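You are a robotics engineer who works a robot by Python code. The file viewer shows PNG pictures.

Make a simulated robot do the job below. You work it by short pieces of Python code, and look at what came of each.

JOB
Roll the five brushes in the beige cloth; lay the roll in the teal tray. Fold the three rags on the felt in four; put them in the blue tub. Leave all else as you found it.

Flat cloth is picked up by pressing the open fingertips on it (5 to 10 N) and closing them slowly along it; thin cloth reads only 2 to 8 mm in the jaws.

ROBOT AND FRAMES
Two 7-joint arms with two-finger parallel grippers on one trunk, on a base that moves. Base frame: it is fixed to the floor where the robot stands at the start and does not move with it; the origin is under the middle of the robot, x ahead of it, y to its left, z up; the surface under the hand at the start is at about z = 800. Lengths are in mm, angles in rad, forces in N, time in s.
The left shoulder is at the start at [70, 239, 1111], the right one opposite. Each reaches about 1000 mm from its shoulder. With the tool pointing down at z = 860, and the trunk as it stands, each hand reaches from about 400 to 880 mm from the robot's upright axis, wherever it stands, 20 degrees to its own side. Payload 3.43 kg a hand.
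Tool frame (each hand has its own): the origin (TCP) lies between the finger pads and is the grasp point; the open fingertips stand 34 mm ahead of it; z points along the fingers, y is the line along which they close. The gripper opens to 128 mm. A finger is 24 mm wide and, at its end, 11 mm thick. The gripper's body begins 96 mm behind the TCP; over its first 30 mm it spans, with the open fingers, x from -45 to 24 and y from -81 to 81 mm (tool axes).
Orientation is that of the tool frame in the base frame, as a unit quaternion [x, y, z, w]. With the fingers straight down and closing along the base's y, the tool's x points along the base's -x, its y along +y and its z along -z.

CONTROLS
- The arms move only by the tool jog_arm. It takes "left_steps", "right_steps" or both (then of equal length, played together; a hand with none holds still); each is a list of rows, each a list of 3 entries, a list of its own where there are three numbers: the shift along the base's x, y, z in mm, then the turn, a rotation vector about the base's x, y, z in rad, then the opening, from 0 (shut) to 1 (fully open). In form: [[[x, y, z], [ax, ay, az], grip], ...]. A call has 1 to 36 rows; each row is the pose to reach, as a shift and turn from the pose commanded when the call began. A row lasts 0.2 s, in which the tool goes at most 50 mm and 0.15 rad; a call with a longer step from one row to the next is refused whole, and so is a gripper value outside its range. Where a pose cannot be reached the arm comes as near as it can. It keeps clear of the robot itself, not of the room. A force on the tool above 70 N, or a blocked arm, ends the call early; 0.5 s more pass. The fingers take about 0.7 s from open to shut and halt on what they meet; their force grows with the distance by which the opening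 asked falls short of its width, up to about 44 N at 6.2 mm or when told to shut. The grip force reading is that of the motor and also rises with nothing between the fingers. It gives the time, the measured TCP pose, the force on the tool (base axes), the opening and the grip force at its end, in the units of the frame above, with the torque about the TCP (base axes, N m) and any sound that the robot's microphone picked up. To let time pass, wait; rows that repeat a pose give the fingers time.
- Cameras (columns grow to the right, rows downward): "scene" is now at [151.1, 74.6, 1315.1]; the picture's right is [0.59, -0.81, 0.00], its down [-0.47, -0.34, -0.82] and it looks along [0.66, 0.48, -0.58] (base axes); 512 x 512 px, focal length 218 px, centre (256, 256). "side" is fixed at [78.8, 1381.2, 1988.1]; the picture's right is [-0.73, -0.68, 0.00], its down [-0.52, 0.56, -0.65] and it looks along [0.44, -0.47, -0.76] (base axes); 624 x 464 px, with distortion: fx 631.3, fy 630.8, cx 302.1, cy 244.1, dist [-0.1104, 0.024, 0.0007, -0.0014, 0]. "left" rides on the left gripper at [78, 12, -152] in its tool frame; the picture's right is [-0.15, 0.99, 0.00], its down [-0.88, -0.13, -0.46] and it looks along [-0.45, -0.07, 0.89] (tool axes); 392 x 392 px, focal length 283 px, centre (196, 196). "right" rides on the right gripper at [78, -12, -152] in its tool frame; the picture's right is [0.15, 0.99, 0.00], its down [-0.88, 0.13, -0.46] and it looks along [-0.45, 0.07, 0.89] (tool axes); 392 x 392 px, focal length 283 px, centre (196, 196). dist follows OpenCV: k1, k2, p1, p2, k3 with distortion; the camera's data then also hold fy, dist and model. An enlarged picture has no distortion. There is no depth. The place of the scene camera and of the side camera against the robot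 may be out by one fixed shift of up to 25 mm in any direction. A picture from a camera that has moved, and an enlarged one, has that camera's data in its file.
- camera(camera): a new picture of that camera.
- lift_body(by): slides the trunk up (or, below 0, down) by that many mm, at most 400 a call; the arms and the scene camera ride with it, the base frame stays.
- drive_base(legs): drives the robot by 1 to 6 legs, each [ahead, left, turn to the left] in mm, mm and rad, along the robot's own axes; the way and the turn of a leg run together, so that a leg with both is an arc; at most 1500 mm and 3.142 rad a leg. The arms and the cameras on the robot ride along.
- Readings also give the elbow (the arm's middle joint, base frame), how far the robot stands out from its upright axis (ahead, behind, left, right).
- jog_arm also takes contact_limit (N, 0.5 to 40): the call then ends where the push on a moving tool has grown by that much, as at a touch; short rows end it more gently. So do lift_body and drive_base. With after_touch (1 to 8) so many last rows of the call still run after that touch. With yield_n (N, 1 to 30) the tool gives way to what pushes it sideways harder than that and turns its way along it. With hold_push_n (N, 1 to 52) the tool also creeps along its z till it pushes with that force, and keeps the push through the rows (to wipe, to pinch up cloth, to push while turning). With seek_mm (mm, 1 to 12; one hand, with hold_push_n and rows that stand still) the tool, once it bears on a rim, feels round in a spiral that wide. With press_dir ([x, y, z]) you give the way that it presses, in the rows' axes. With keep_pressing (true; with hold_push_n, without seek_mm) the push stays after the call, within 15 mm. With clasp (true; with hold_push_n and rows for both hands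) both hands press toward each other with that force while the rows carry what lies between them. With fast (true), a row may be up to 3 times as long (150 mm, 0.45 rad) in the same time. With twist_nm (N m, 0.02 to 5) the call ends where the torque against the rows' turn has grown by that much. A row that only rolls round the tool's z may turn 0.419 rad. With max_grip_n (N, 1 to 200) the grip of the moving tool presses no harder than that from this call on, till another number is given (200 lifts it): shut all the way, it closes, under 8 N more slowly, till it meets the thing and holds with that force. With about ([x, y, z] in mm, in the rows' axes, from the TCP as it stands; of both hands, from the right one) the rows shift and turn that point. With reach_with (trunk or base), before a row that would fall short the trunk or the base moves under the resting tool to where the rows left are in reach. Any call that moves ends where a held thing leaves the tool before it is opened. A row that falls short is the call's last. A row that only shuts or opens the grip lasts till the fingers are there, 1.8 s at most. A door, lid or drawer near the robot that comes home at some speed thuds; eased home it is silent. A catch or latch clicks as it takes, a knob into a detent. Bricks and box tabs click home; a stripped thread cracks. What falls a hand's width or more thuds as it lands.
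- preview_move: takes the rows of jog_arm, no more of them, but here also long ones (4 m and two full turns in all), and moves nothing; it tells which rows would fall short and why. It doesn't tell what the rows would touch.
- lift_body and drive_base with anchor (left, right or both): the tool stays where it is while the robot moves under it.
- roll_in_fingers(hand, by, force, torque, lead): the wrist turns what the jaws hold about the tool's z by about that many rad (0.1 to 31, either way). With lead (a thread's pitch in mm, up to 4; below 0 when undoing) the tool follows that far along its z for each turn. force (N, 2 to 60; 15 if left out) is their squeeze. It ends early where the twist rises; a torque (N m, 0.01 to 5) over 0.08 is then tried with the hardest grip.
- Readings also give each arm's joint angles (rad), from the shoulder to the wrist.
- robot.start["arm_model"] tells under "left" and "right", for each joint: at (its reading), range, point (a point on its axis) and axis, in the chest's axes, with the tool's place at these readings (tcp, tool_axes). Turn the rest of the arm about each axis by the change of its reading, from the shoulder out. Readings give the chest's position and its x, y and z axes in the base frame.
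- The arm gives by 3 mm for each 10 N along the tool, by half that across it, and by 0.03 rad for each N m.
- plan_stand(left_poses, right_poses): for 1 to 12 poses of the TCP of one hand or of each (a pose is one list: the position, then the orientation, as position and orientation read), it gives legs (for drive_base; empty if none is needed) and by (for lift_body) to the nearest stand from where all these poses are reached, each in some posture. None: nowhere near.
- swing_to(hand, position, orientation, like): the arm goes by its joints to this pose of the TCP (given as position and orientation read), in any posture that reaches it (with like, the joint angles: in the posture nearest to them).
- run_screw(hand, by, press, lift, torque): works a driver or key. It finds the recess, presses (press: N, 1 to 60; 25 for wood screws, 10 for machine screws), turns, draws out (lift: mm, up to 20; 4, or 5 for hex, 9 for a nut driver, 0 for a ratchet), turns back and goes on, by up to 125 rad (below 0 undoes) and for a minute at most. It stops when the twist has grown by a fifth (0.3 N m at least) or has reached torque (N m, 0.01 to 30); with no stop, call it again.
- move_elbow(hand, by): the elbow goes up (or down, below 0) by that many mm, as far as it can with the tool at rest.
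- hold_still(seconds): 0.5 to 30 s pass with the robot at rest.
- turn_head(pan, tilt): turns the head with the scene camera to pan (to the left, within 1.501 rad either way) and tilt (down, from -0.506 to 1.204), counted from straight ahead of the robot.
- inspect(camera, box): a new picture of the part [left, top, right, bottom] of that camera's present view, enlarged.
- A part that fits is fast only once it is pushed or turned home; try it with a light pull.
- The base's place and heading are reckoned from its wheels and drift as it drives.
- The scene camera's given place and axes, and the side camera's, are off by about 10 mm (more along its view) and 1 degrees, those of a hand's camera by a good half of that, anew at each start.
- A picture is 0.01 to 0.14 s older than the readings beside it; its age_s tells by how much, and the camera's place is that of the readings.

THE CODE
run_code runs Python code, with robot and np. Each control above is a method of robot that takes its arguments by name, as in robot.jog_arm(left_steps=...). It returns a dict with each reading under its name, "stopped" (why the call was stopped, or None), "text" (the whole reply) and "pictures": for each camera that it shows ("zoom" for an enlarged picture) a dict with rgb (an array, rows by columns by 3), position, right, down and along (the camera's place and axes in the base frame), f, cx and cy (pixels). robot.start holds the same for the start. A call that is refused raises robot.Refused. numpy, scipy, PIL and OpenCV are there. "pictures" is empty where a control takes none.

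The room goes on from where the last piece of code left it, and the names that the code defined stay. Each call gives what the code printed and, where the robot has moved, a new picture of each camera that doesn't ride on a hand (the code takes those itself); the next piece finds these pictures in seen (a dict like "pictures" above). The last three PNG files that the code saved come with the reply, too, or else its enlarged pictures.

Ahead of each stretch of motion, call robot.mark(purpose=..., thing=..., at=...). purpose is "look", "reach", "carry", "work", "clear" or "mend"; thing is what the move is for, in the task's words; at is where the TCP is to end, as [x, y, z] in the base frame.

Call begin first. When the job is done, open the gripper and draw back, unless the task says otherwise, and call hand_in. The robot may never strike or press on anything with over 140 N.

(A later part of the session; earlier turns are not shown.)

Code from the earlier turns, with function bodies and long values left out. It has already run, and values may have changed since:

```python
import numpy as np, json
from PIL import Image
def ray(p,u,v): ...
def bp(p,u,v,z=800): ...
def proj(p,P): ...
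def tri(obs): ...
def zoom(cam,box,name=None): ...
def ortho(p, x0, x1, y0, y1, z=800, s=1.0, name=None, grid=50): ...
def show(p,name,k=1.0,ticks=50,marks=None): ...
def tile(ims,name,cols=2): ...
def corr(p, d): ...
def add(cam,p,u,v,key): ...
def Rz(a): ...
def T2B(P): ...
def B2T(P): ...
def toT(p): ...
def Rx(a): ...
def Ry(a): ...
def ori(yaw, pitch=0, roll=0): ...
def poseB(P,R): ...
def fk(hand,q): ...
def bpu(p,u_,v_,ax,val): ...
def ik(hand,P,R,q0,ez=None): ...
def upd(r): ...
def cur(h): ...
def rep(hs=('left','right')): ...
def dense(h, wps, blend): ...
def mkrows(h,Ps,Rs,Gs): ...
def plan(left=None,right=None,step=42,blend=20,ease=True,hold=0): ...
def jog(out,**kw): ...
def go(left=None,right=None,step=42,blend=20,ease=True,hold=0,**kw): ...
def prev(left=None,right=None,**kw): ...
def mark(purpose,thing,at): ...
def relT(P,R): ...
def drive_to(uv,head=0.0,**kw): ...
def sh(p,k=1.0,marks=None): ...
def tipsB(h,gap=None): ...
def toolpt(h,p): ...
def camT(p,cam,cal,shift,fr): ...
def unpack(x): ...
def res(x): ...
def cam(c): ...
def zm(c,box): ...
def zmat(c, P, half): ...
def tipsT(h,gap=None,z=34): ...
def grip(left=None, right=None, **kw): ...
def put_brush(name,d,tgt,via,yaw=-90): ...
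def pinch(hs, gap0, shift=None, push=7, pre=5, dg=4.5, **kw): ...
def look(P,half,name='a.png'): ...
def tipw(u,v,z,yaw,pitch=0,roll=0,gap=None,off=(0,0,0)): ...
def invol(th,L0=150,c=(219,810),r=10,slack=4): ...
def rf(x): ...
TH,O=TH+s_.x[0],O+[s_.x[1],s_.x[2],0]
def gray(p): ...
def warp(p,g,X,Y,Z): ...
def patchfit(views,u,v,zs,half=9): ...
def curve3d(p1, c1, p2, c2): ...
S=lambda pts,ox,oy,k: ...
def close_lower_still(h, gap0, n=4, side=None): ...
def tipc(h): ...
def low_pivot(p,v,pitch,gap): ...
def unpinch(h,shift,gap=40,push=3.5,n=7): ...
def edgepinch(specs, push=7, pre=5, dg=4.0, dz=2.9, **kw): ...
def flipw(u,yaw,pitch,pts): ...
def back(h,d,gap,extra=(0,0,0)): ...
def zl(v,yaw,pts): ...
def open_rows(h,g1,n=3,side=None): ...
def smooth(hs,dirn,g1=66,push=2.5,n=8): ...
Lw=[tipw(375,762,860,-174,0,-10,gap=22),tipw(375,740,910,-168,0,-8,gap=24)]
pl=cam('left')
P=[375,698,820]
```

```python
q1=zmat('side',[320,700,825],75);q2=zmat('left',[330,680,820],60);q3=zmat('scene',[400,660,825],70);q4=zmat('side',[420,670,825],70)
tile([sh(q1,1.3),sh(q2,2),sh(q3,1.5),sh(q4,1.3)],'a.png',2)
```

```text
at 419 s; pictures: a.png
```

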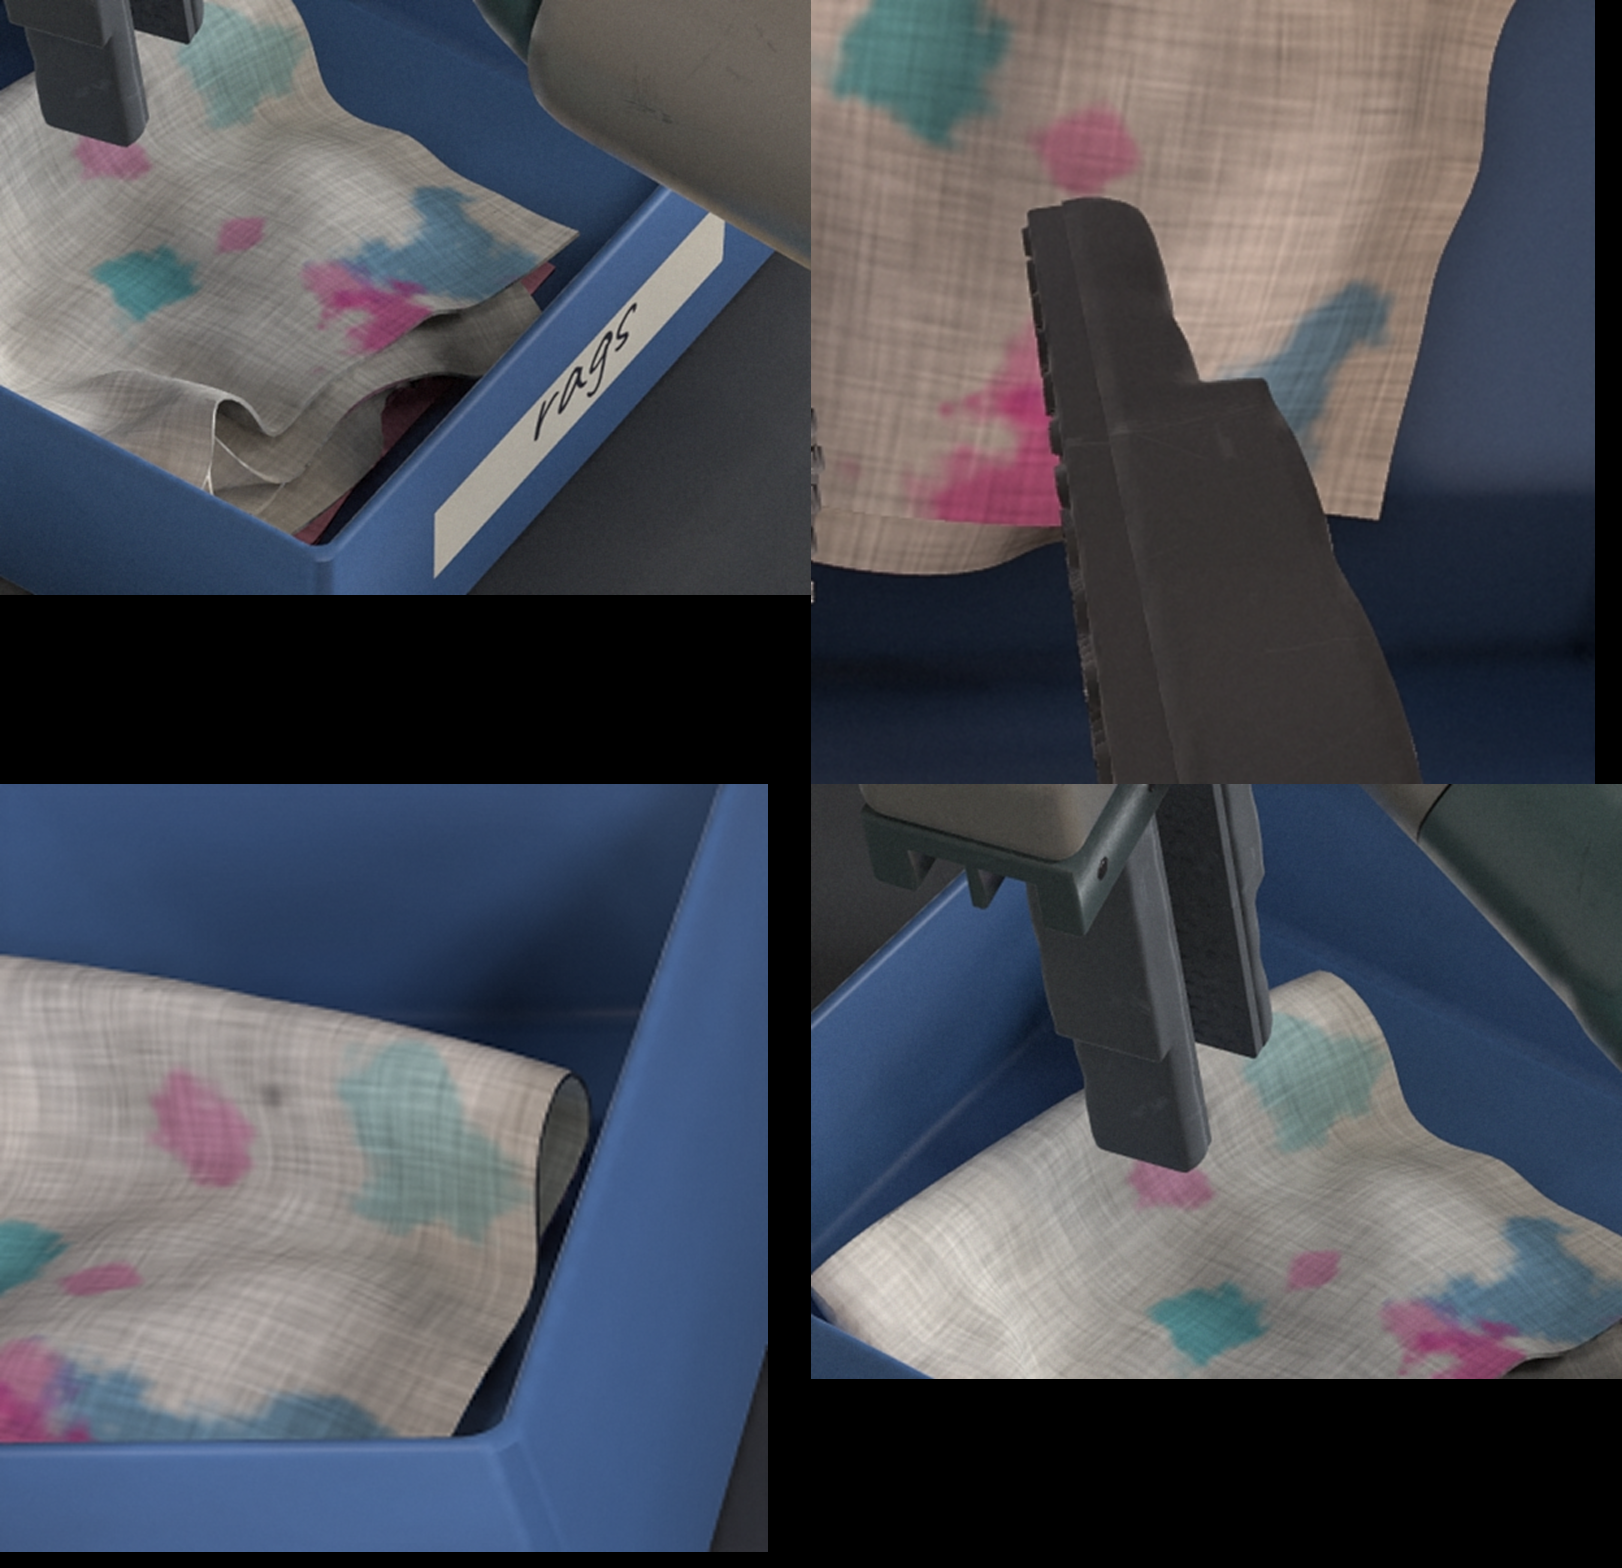

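```python
q1=zmat('side',[303,715,818],48)
im=sh(q1,2.4,[[300,v,z] for v in (660,680,700,720,740,760) for z in (812,)])
im=np.clip((im/255.)**0.6*255*1.15,0,255).astype(np.uint8)
Image.fromarray(im).save('a.png')
```

```text
at 419 s; pictures: a.png
```

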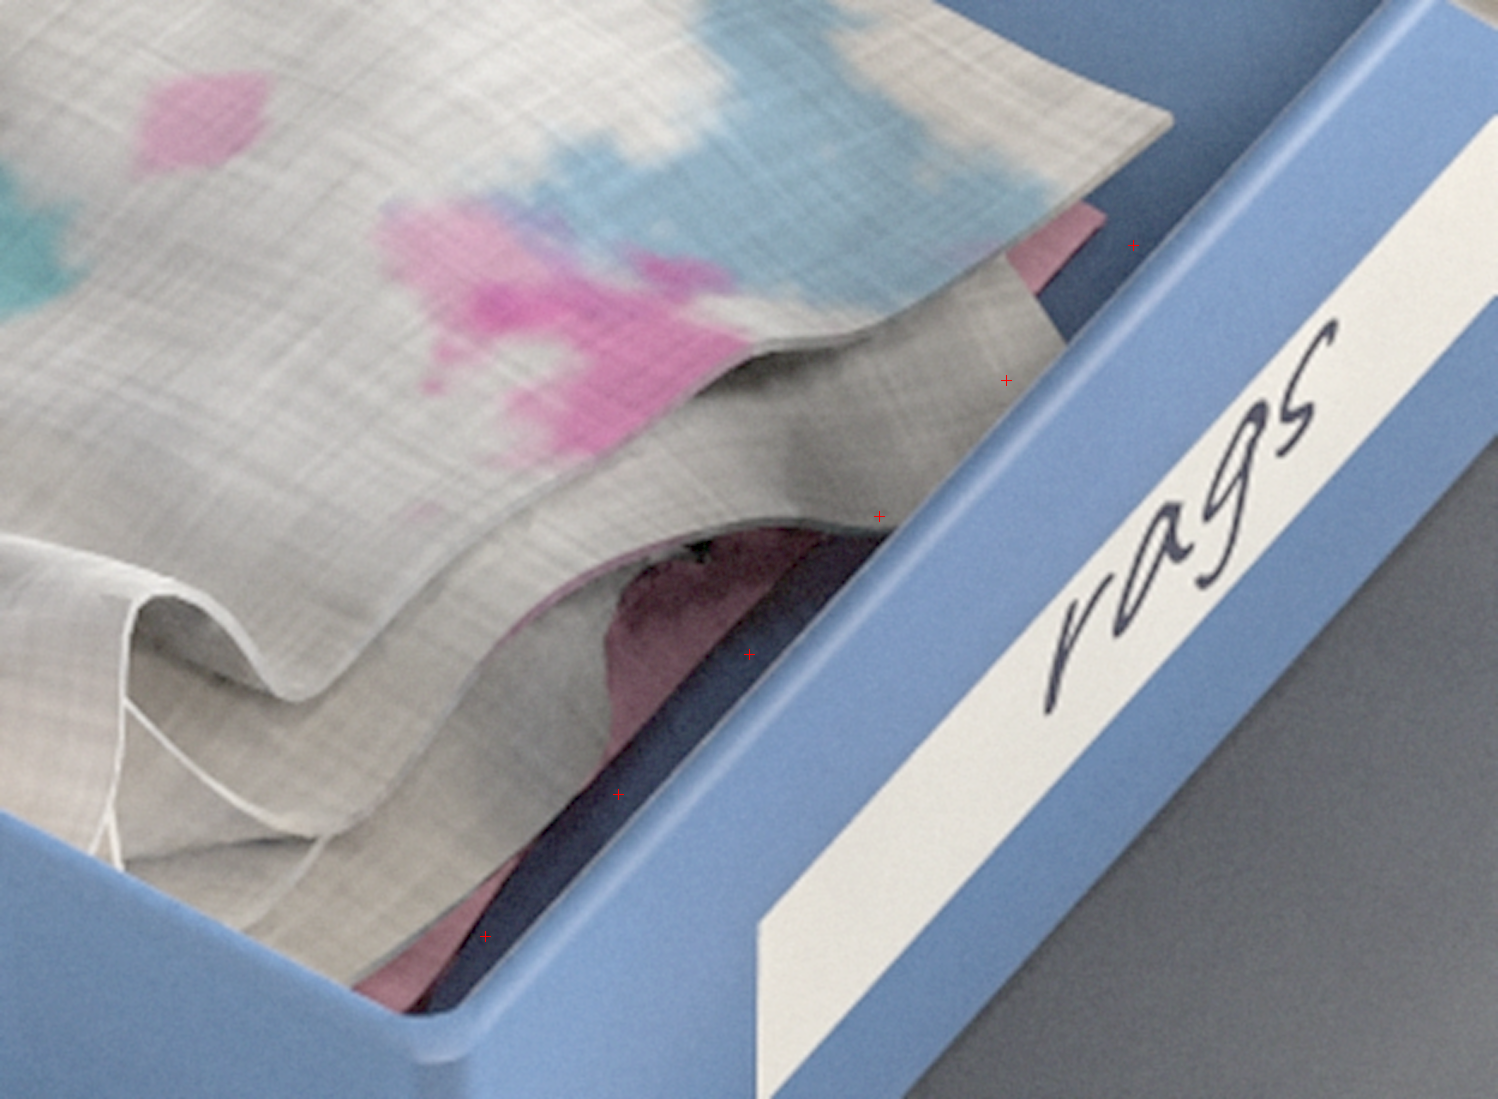

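```python
s1=zmat('scene',[375,698,820],140);s2=zmat('side',[375,698,820],140);s3=cam('left')
F={'teal':((305,378),(1169,335),(391,1045)),'pink1':((408,314),(1150,266),(462,982)),'pink2':((357,389),(1221,308),(440,1077)),'pale':((515,320),(1220,215),(550,1000))}
for k,(a,b,c) in F.items(): print(k,tri([(s1,a[0]/1.5,a[1]/1.5),(s2,(b[0]-811)/1.3,b[1]/1.3),(s3,c[0]/2,(c[1]-784)/2)]))
print('corner',tri([(s2,(1402-811)/1.3,305/1.3),(s3,527/2,(1185-784)/2)]))
print('farleft',tri([(s1,175/1.5,210/1.5),(s2,(976-811)/1.3,314/1.3),(s3,250/2,(880-784)/2)]))
print('tube',tri([(s1,588/1.5,286/1.5),(s2,(1224-811)/1.3,163/1.3),(s3,616/2,(975-784)/2)]))
```

```text
teal (array([382.5, 729. , 820. ]), [np.float64(0.8708398552084117), np.float64(0.7487279918026466), np.float64(1.0652184908438787)])
pink1 (array([414.1, 699.5, 824.3]), [np.float64(1.1341594868201035), np.float64(1.4746740789399826), np.float64(0.862947928560603)])
pink2 (array([369.5, 704.7, 824.9]), [np.float64(0.4435584984506157), np.float64(0.26250658656985365), np.float64(0.5260187532585229)])
pale (array([406.7, 656.3, 826.5]), [np.float64(0.9725671946616271), np.float64(1.729466915433745), np.float64(1.2481372141143539)])
corner (array([305.6, 645.7, 815. ]), [np.float64(0.3089583710338144), np.float64(0.30895837103368423)])
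farleft (array([448.4, 787.7, 846. ]), [np.float64(1.4664660531493383), np.float64(1.3722372975149804), np.float64(0.40531351747068944)])
tube (array([420.8, 630.6, 832.3]), [np.float64(0.0986450686737656), np.float64(0.1118368684770358), np.float64(0.18692478651804936)])
at 419 s; pictures: 1026_zoom.png, 1028_zoom.png
```

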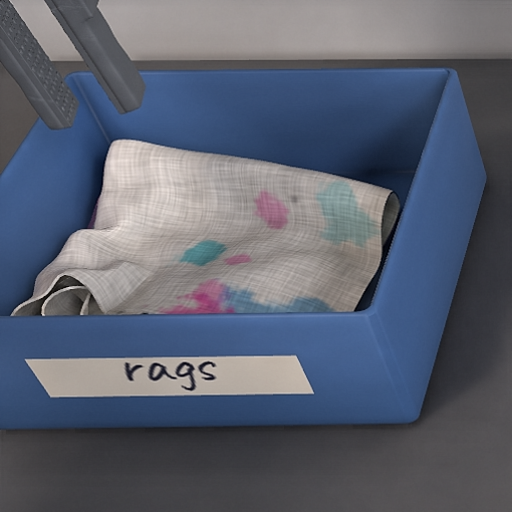

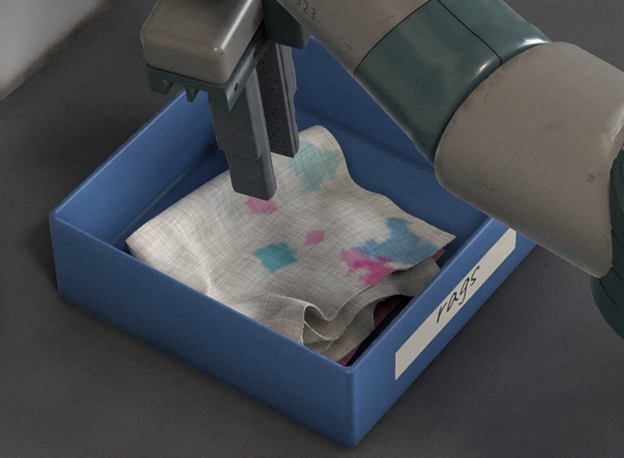

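```python
y1=zmat('scene',[470,205,830],95);y2=zmat('side',[470,205,830],90);y3=zmat('right',[440,210,830],90)
tile([sh(y1,1.55),sh(y2,1.3),sh(y3,2)],'a.png',2)
```

```text
at 419 s; pictures: a.png
```

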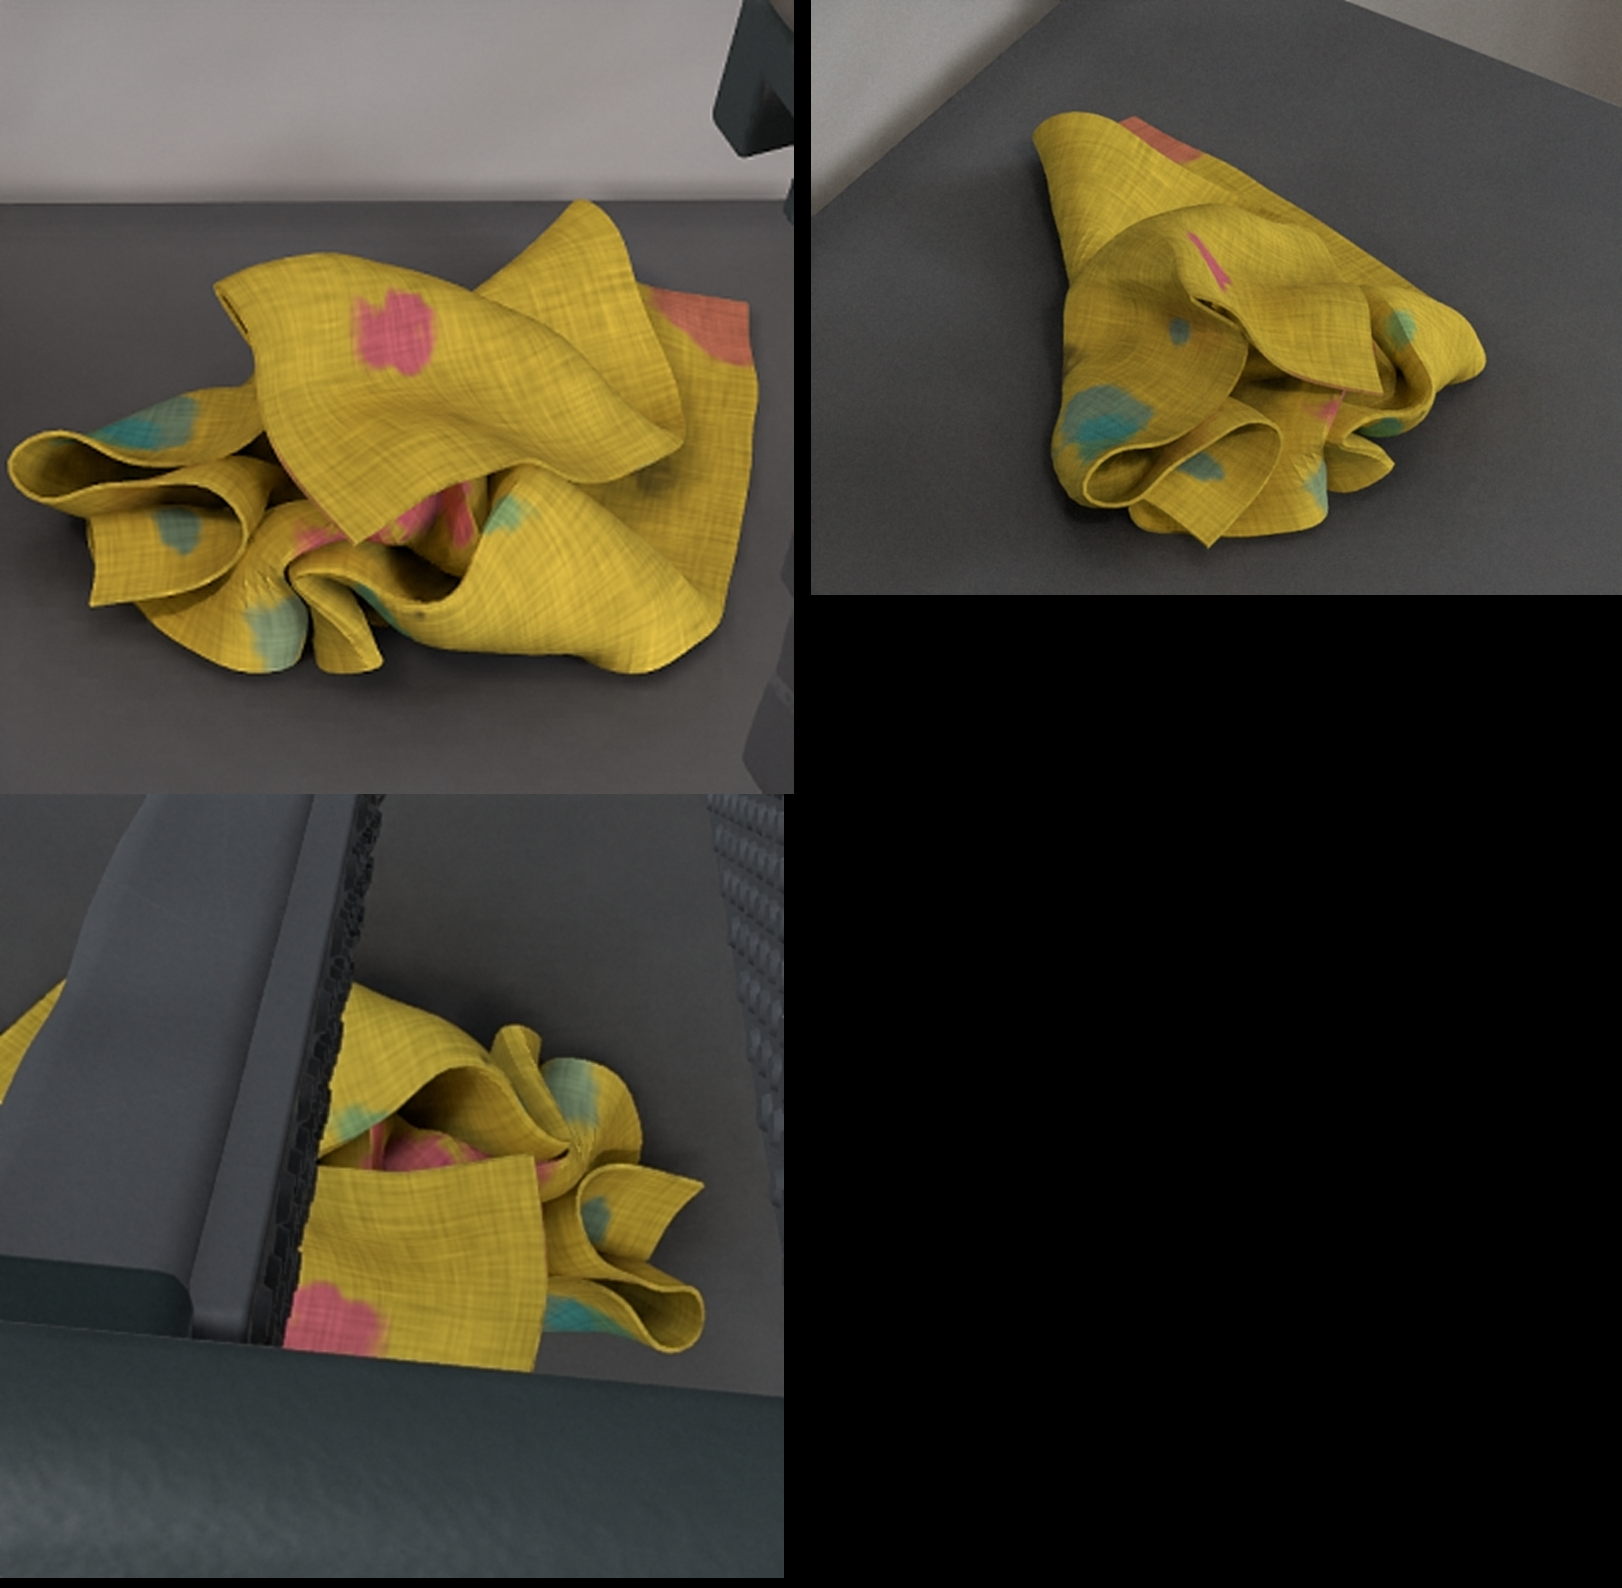

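```python
a=lambda x,y:(y1,x/1.55,y/1.55);b=lambda x,y:(y2,(x-811)/1.3,y/1.3);c=lambda x,y:(y3,x/2,(y-794)/2)
print('T',tri([a(356,544),b(1382,393),c(532,1155)]))
print('F',tri([a(90,606),b(1209,547),c(704,1185)]))
print('F2',tri([a(90,522),b(1163,513),c(652,1258)]))
print('pinkspot',tri([a(396,333),b(1210,260),c(322,1332)]))
print('tealF',tri([a(179,530),b(1202,467),c(595,1220)]))
print('K',tri([a(749,302),b(1134,117)]))
print('Tfold',tri([a(216,287),b(1193,300)]))
def crv(pa,ca,pb,cb):
    for q,e in curve3d(pa[0],[pa[1](*p)[1:] for p in ca],pb[0],[pb[1](*p)[1:] for p in cb]): print('  ',np.round(q,1),round(e,1))
print('T left edge');crv((y1,a),[(330,515),(300,485),(275,448),(260,400),(254,345)],(y2,b),[(1382,393),(1340,388),(1300,377),(1270,360),(1250,335),(1236,310),(1215,300)])
print('T front edge');crv((y1,a),[(385,523),(420,500),(465,477),(520,463),(590,482)],(y3,c),[(532,1155),(470,1162),(400,1170),(320,1165),(250,1150)])
crv((y1,a),[(385,523),(420,500),(465,477),(520,463),(590,482)],(y2,b),[(1382,393),(1374,350),(1368,310),(1362,287),(1343,280)])
print('F edge');crv((y1,a),[(130,602),(180,593),(225,572),(244,535),(215,492),(160,484),(100,492)],(y2,b),[(1209,547),(1235,522),(1262,485),(1280,450),(1272,428),(1245,425),(1200,448),(1160,480),(1120,503)])
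```

```text
T (array([400.7, 226. , 839.7]), [np.float64(0.7045700807867901), np.float64(0.22251939081612643), np.float64(0.5355596223984852)])
F (array([424.5, 282.9, 807.7]), [np.float64(0.6825527665859142), np.float64(0.10284526178503646), np.float64(0.6628397981477567)])
F2 (array([444.1, 281.8, 815.3]), [np.float64(1.0202077404471446), np.float64(3.888922717432245), np.float64(2.9578744033342343)])
pinkspot (array([473.2, 209.3, 848. ]), [np.float64(0.7193639069801849), np.float64(0.1452132084343218), np.float64(0.8567032810052431)])
tealF (array([440.8, 261.4, 816.7]), [np.float64(0.6726199139474393), np.float64(0.2682022636904803), np.float64(0.5129367646998424)])
K (array([568.1,  97.1, 799.1]), [np.float64(0.5388059968018319), np.float64(0.5388059968016674)])
Tfold (array([451.8, 256.3, 870.7]), [np.float64(0.4544814342521281), np.float64(0.45448143425203474)])
T left edge
   [410.4 230.6 840. ] 0.0
   [416.1 237.3 844. ] 0.0
   [424.5 242.7 848. ] 0.0
   [433.  246.1 854.7] 0.0
   [440.  247.8 864. ] 0.0
T front edge
   [402.6 219.3 842.9] 0.0
   [414.9 209.5 840.7] 0.0
   [447.9 192.6 825.3] 0.0
   [413.5 188.5 850.7] 0.0
   [328.4 195.3 901.6] 1.0
   [406.8 218.4 840.2] 0.0
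   [413.6 209.9 841.4] 0.1
   [422.1 198.5 841.9] 0.1
   [432.8 183.7 838.5] 0.0
   [451.7 161.3 821.3] 0.1
F edge
   [424.  273.1 808.3] 0.0
   [423.9 261.3 810.7] 0.0
   [469.2 244.4 785.7] 0.0
   [424.  247.6 826. ] 0.0
   [431.4 254.5 832.4] 0.1
   [412.9 269.7 846.5] 0.0
   [404.  284.1 850.4] 0.0
at 419 s; pictures: none, as the robot has not moved
```

```python
print('crest',tri([a(292,572),b(1331,432),c(570,1150)]))
print('pinkfold',tri([a(318,537),b(1326,410),c(548,1170)]))
print('arch',tri([a(430,600),b(1420,405),c(462,1068)]))
def orih(head,down,cam_right=True):
    # tool pointing at heading (deg from +u towards +v), 'down' deg below level, closing in the vertical plane
    return Rz(np.radians(head))@ori(90 if cam_right else -90,-(90-down),0)
def tipR(p,R,gap=None): return (np.array(p,float)-34*R[:,2],R,gap)
RT=orih(-28,30);print(np.round(RT,2))
cT=np.array([401,226,840.])
pre=cT-RT[:,2]*38+[0,-7,0]
Rw=[tipw(250,200,905,50,-25,0,gap=32),tipR(pre-RT[:,2]*45+[0,0,5],RT,30),tipR(pre,RT,30)]
Lw=[tipw(340,660,920,-130,0,-15,gap=20),tipw(270,560,905,-90,0,-33,gap=12)]
prev(left=Lw,right=Rw,step=36)
```

```text
crest (array([409.5, 238.3, 827.5]), [np.float64(1.3535738968726954), np.float64(1.5280943258104334), np.float64(0.7747199408794881)])
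pinkfold (array([413.6, 234.1, 832.4]), [np.float64(1.983947996116275), np.float64(1.3422537445702318), np.float64(1.7963475901922612)])
arch (array([397.8, 207. , 826.1]), [np.float64(0.19692066747123943), np.float64(1.026218958802382), np.float64(0.9594307744724239)])
[[-0.5 -0.4  0.8]
 [-0.9  0.2 -0.4]
 [-0.  -0.9 -0.5]]
15 rows: every row is in reach
at 419 s; pictures: scene, side
```

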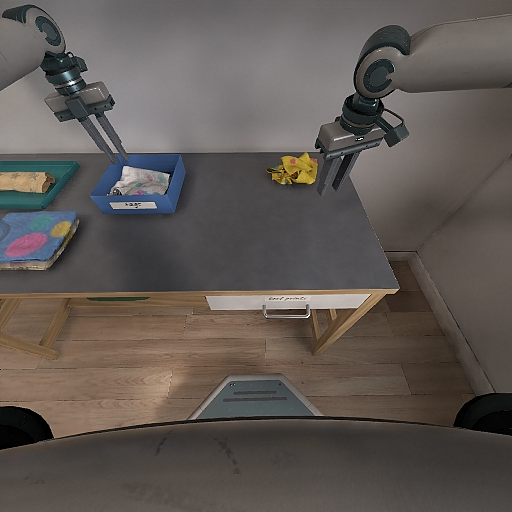

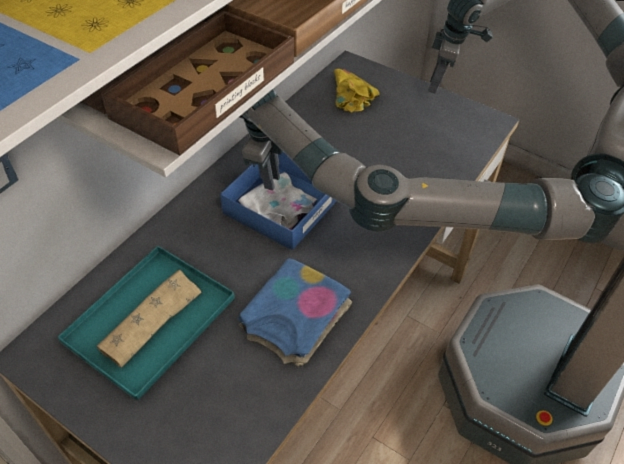

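```python
RT=orih(-25,21);hd=np.array([np.cos(np.radians(-25)),np.sin(np.radians(-25)),0]);nup=-RT[:,1]
def lowedge(p,R,gap): return tipR(np.array(p,float)+(-R[:,1] if R[2,1]<0 else R[:,1])*gap/2,R,gap)
e0=np.array([401,224,835.])-hd*14
Rw=[tipw(255,200,905,50,-28,0,gap=30),lowedge(e0-RT[:,2]*50+[0,0,12],RT,26),lowedge(e0,RT,26)]
prev(left=Lw,right=Rw,step=36)
mark('reach','yellow rag',Rw[-1][0])
go(left=Lw,right=Rw,step=36)
rep()
pl=zmat('left',cT,60);pr=zmat('right',cT,45)
tile([sh(pl,2),sh(pr,2,tipsT('right')),sh(zmat('scene',cT,70),1.5),sh(zmat('side',cT,60),1.3)],'a.png',2)
```

```text
17 rows: every row is in reach
left P [269.8 578.5 933.1] x [-0.0, 0.84, -0.54] z [-0.0, -0.54, -0.84] gap 13.3 gf 0.1 F [1.5 1.3 0.4] elb [ -11.5  897.9 1103. ] q [1.54, 0.87, -1.45, 1.59, 1.99, -1.3, -0.9]
right P [364.1 239.4 859.2] x [-0.42, -0.91, 0.01] z [0.85, -0.4, -0.36] gap 25.1 gf 0.2 F [-3.2 -0.2  2.1] elb [ 119.8   72.1 1159. ] q [1.74, 0.15, -2.27, 1.76, 0.59, -1.63, 0.78]
stopped: None | clock 423.9 | chest z 1109.1
at 424 s; pictures: scene, side, a.png
```

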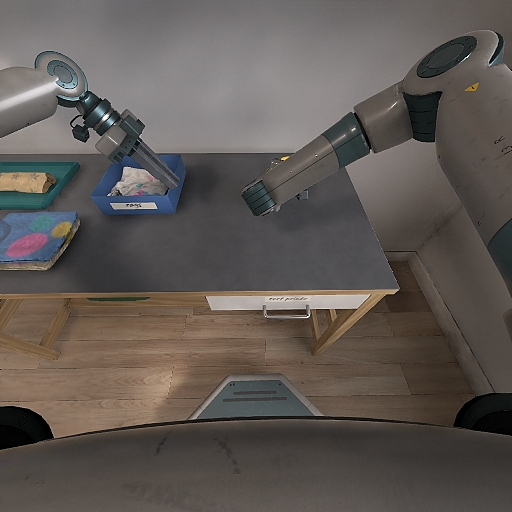

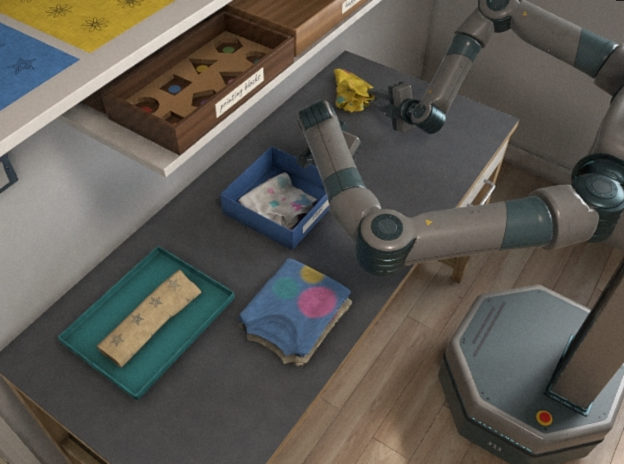

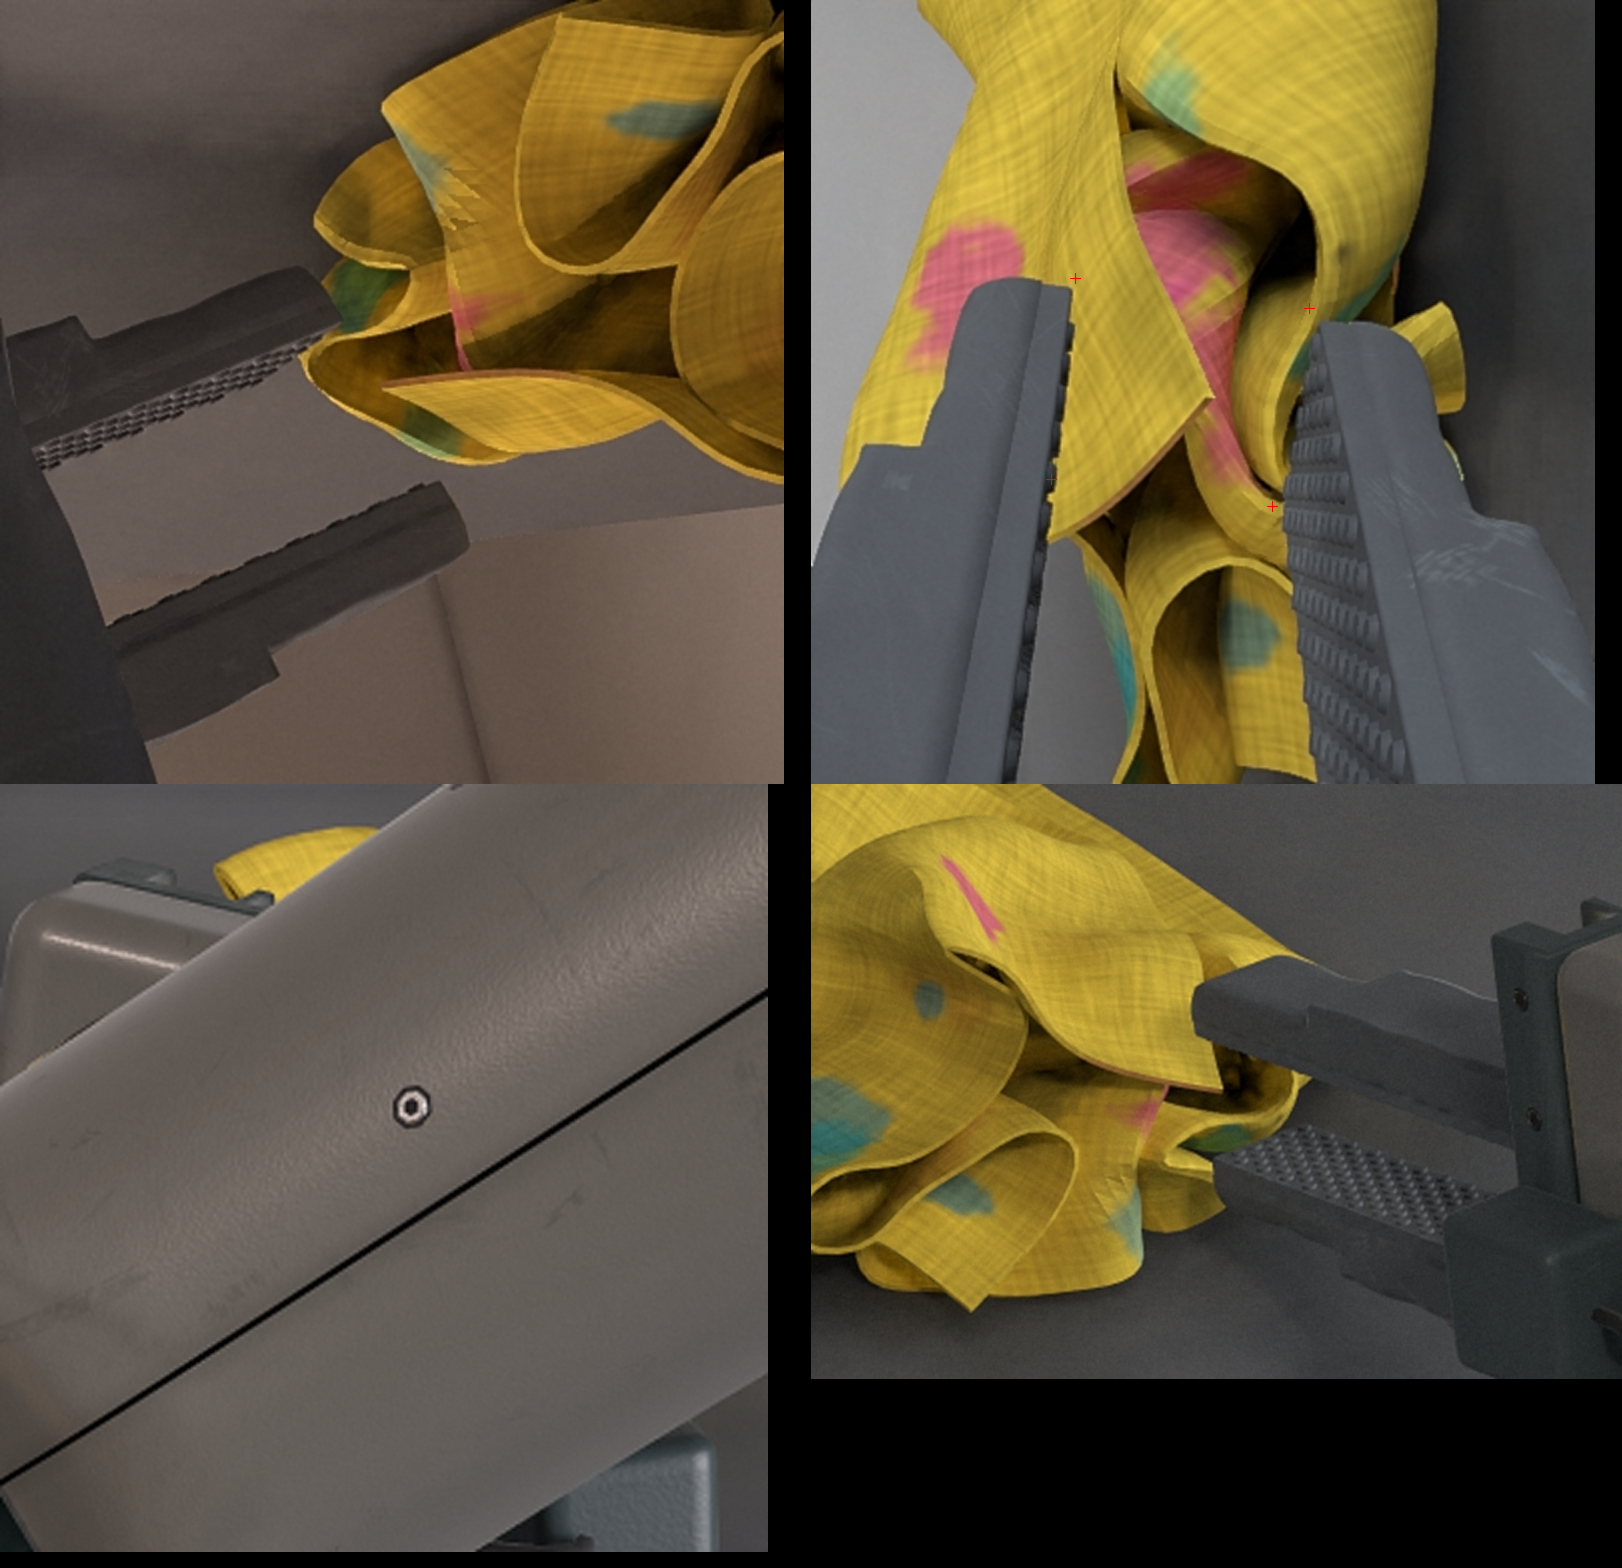

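```python
Rw=[lowedge(np.array([401,224,836.])+hd*3,RT,26),lowedge(np.array([401,224,834.5])+hd*18,RT,26)]
mark('reach','yellow rag',Rw[-1][0])
go(right=Rw,step=9,blend=4)
rep(['right'])
pl=zmat('left',cT+[10,0,0],50);pr=zmat('right',cT+[10,0,0],45)
tile([sh(pl,2),sh(pr,2),sh(zmat('side',cT,60),1.3)],'a.png',2)
```

```text
right P [392.4 228.  858.5] x [-0.42, -0.91, -0.0] z [0.85, -0.39, -0.35] gap 25.1 gf 0.0 F [-4.3 -0.5  1.7] elb [ 118.9   54.1 1143. ] q [1.7, 0.2, -2.22, 1.69, 0.53, -1.58, 0.7]
stopped: None | clock 425.6 | chest z 1108.1
at 426 s; pictures: scene, side, a.png
```

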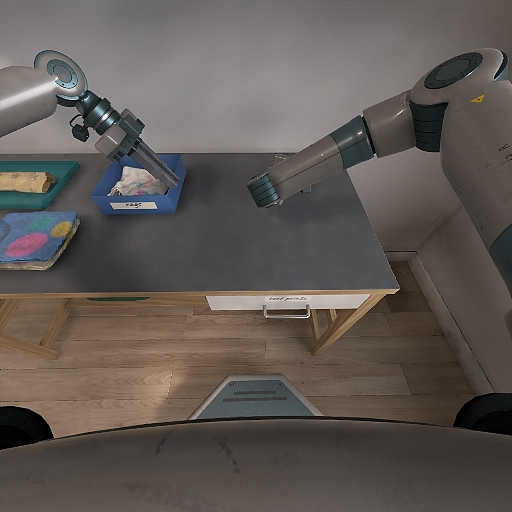

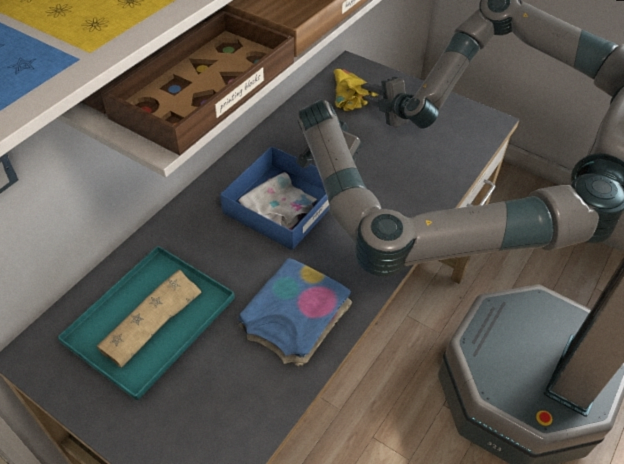

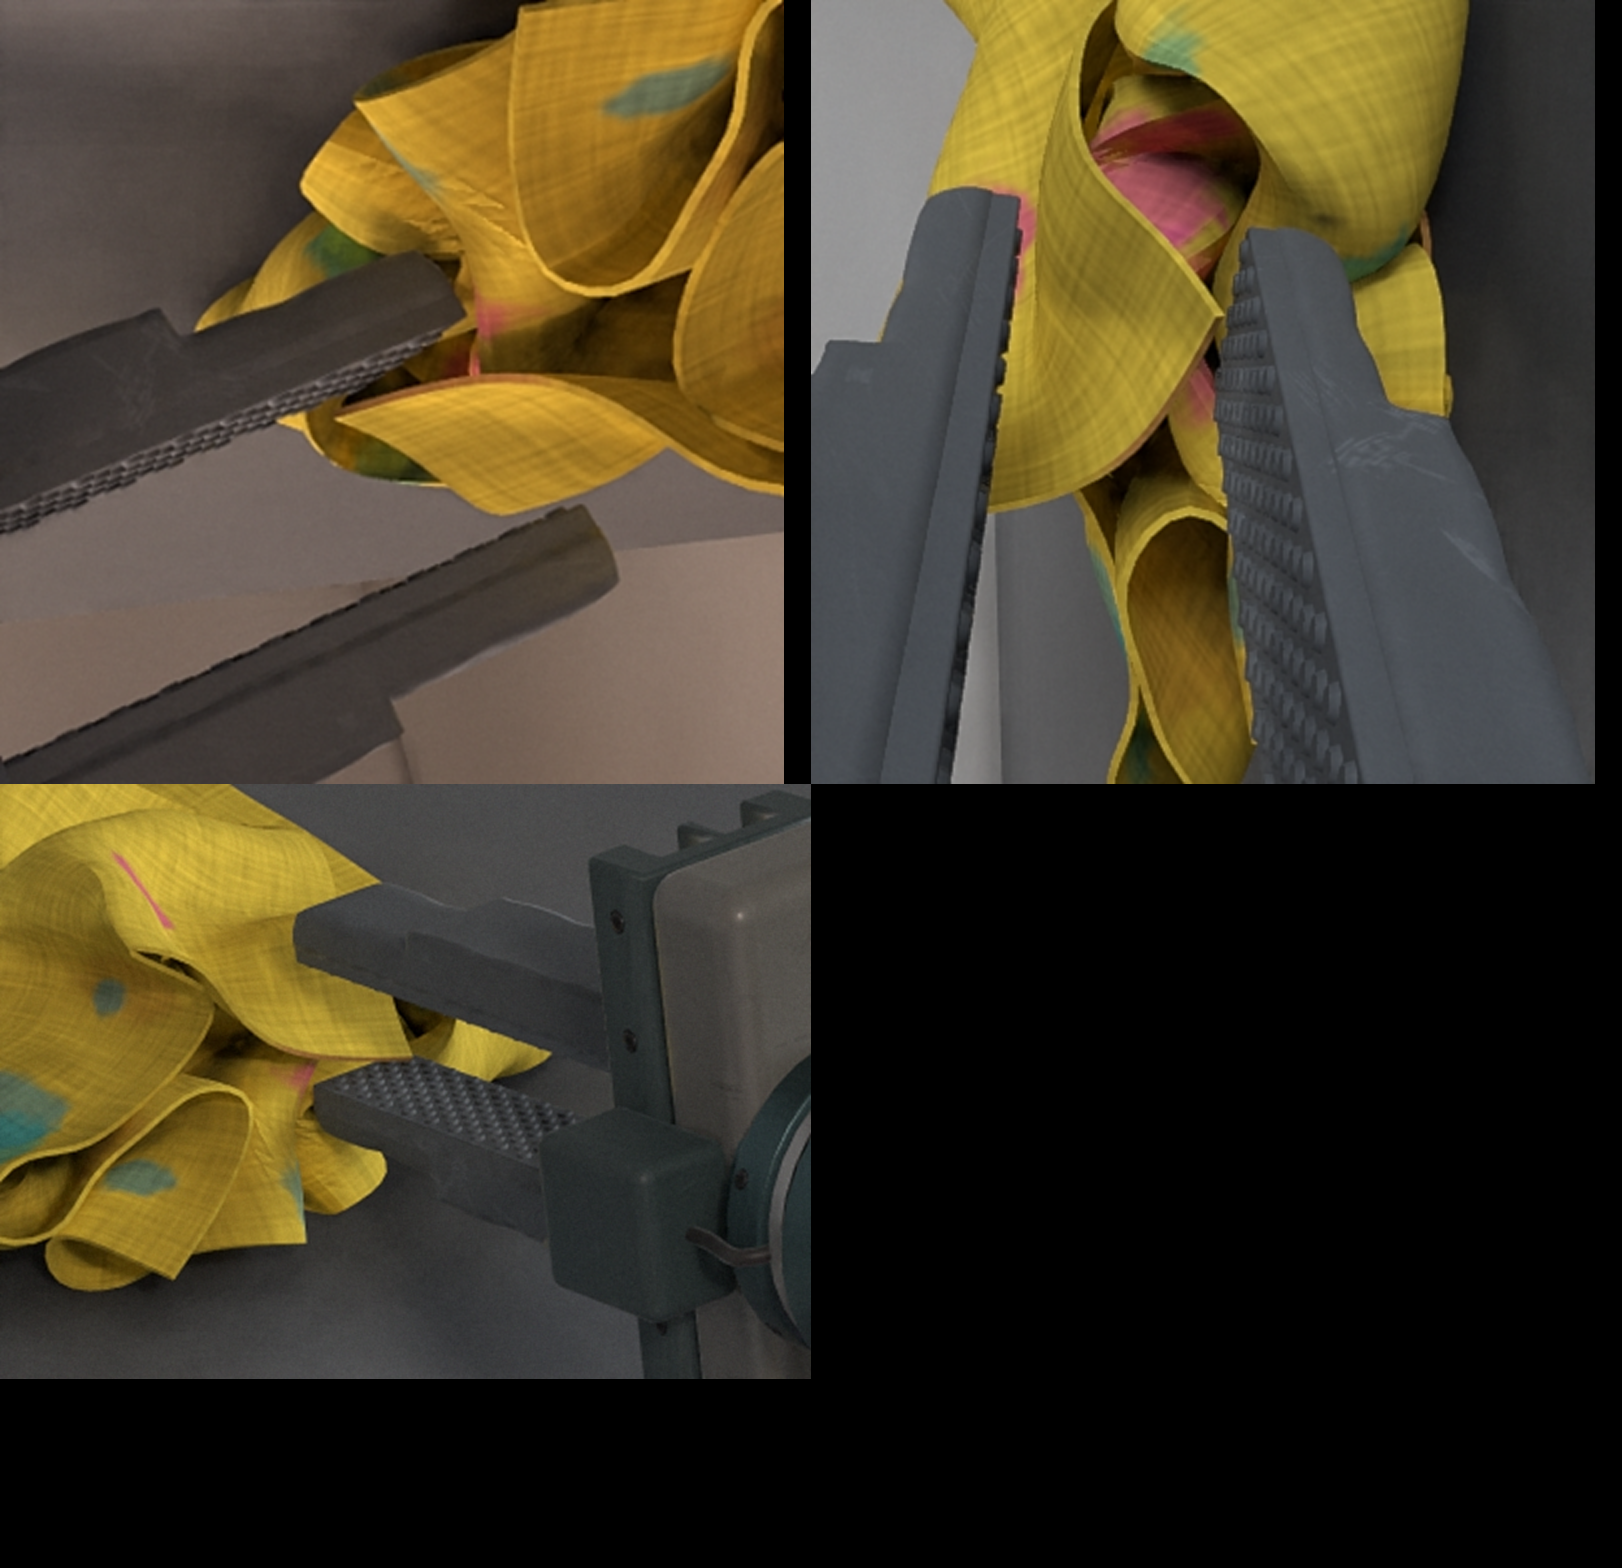

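```python
P_,R_=cur('right');dn=R_[:,1] if R_[2,1]<0 else -R_[:,1]
rows=[[[float(x) for x in Rz(TH)@(dn*8.5*i/3)],[0,0,0],float(25*(1-i/3))/128] for i in (1,2,3,3,3)]
mark('work','yellow rag',P_+dn*8.5)
jog({'right_steps':rows})
rep(['right'])
pl=zmat('left',cT+[10,0,0],50);pr=zmat('right',cT+[10,0,0],45)
tile([sh(pl,2),sh(pr,2)],'a.png',2)
```

```text
right P [390.4 229.4 850.5] x [-0.42, -0.91, -0.0] z [0.85, -0.39, -0.36] gap 1.9 gf 22.0 F [-3.3 -0.8  2.8] elb [ 119.   55. 1136.] q [1.68, 0.2, -2.22, 1.69, 0.52, -1.59, 0.7]
stopped: None | clock 426.6 | chest z 1108.1
at 427 s; pictures: scene, side, a.png
```

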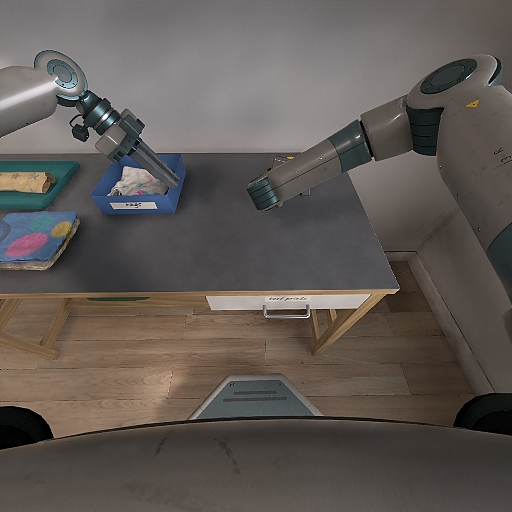

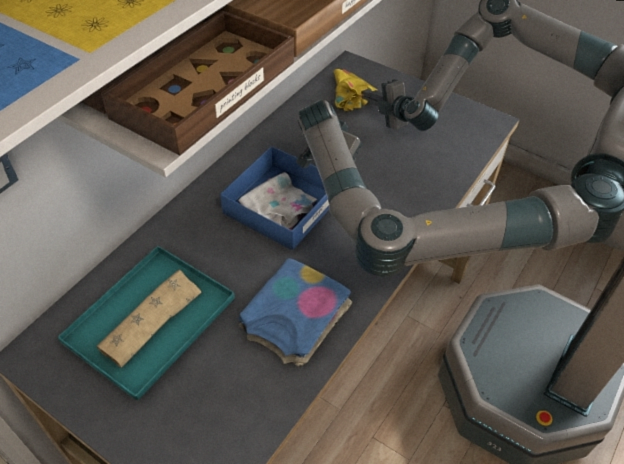

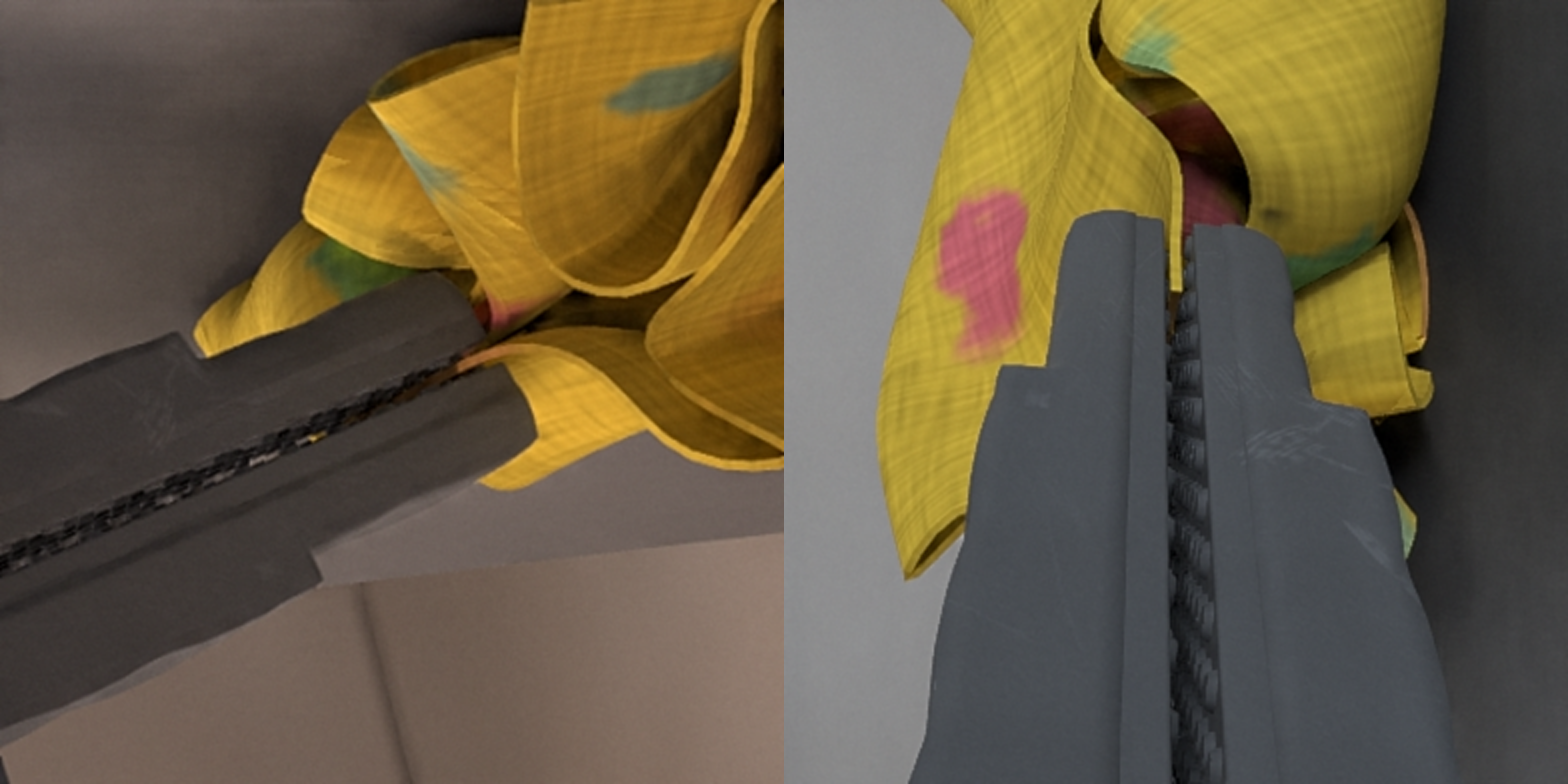

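```python
Rw=[tipR([410,220,890],orih(-22,30),0),tipR([370,235,965],orih(-15,44)),tipR([280,270,1050],orih(-8,60)),tipR([185,310,1140],orih(0,75)),tipw(145,330,1190,90,-8)]
Lw=[tipw(200,565,920,-90,0,-45,gap=24),tipw(150,560,935,-90,0,-62,gap=34)]
prev(left=Lw,right=Rw,step=36)
```

```text
15 rows: every row is in reach
at 427 s; pictures: scene, side
```

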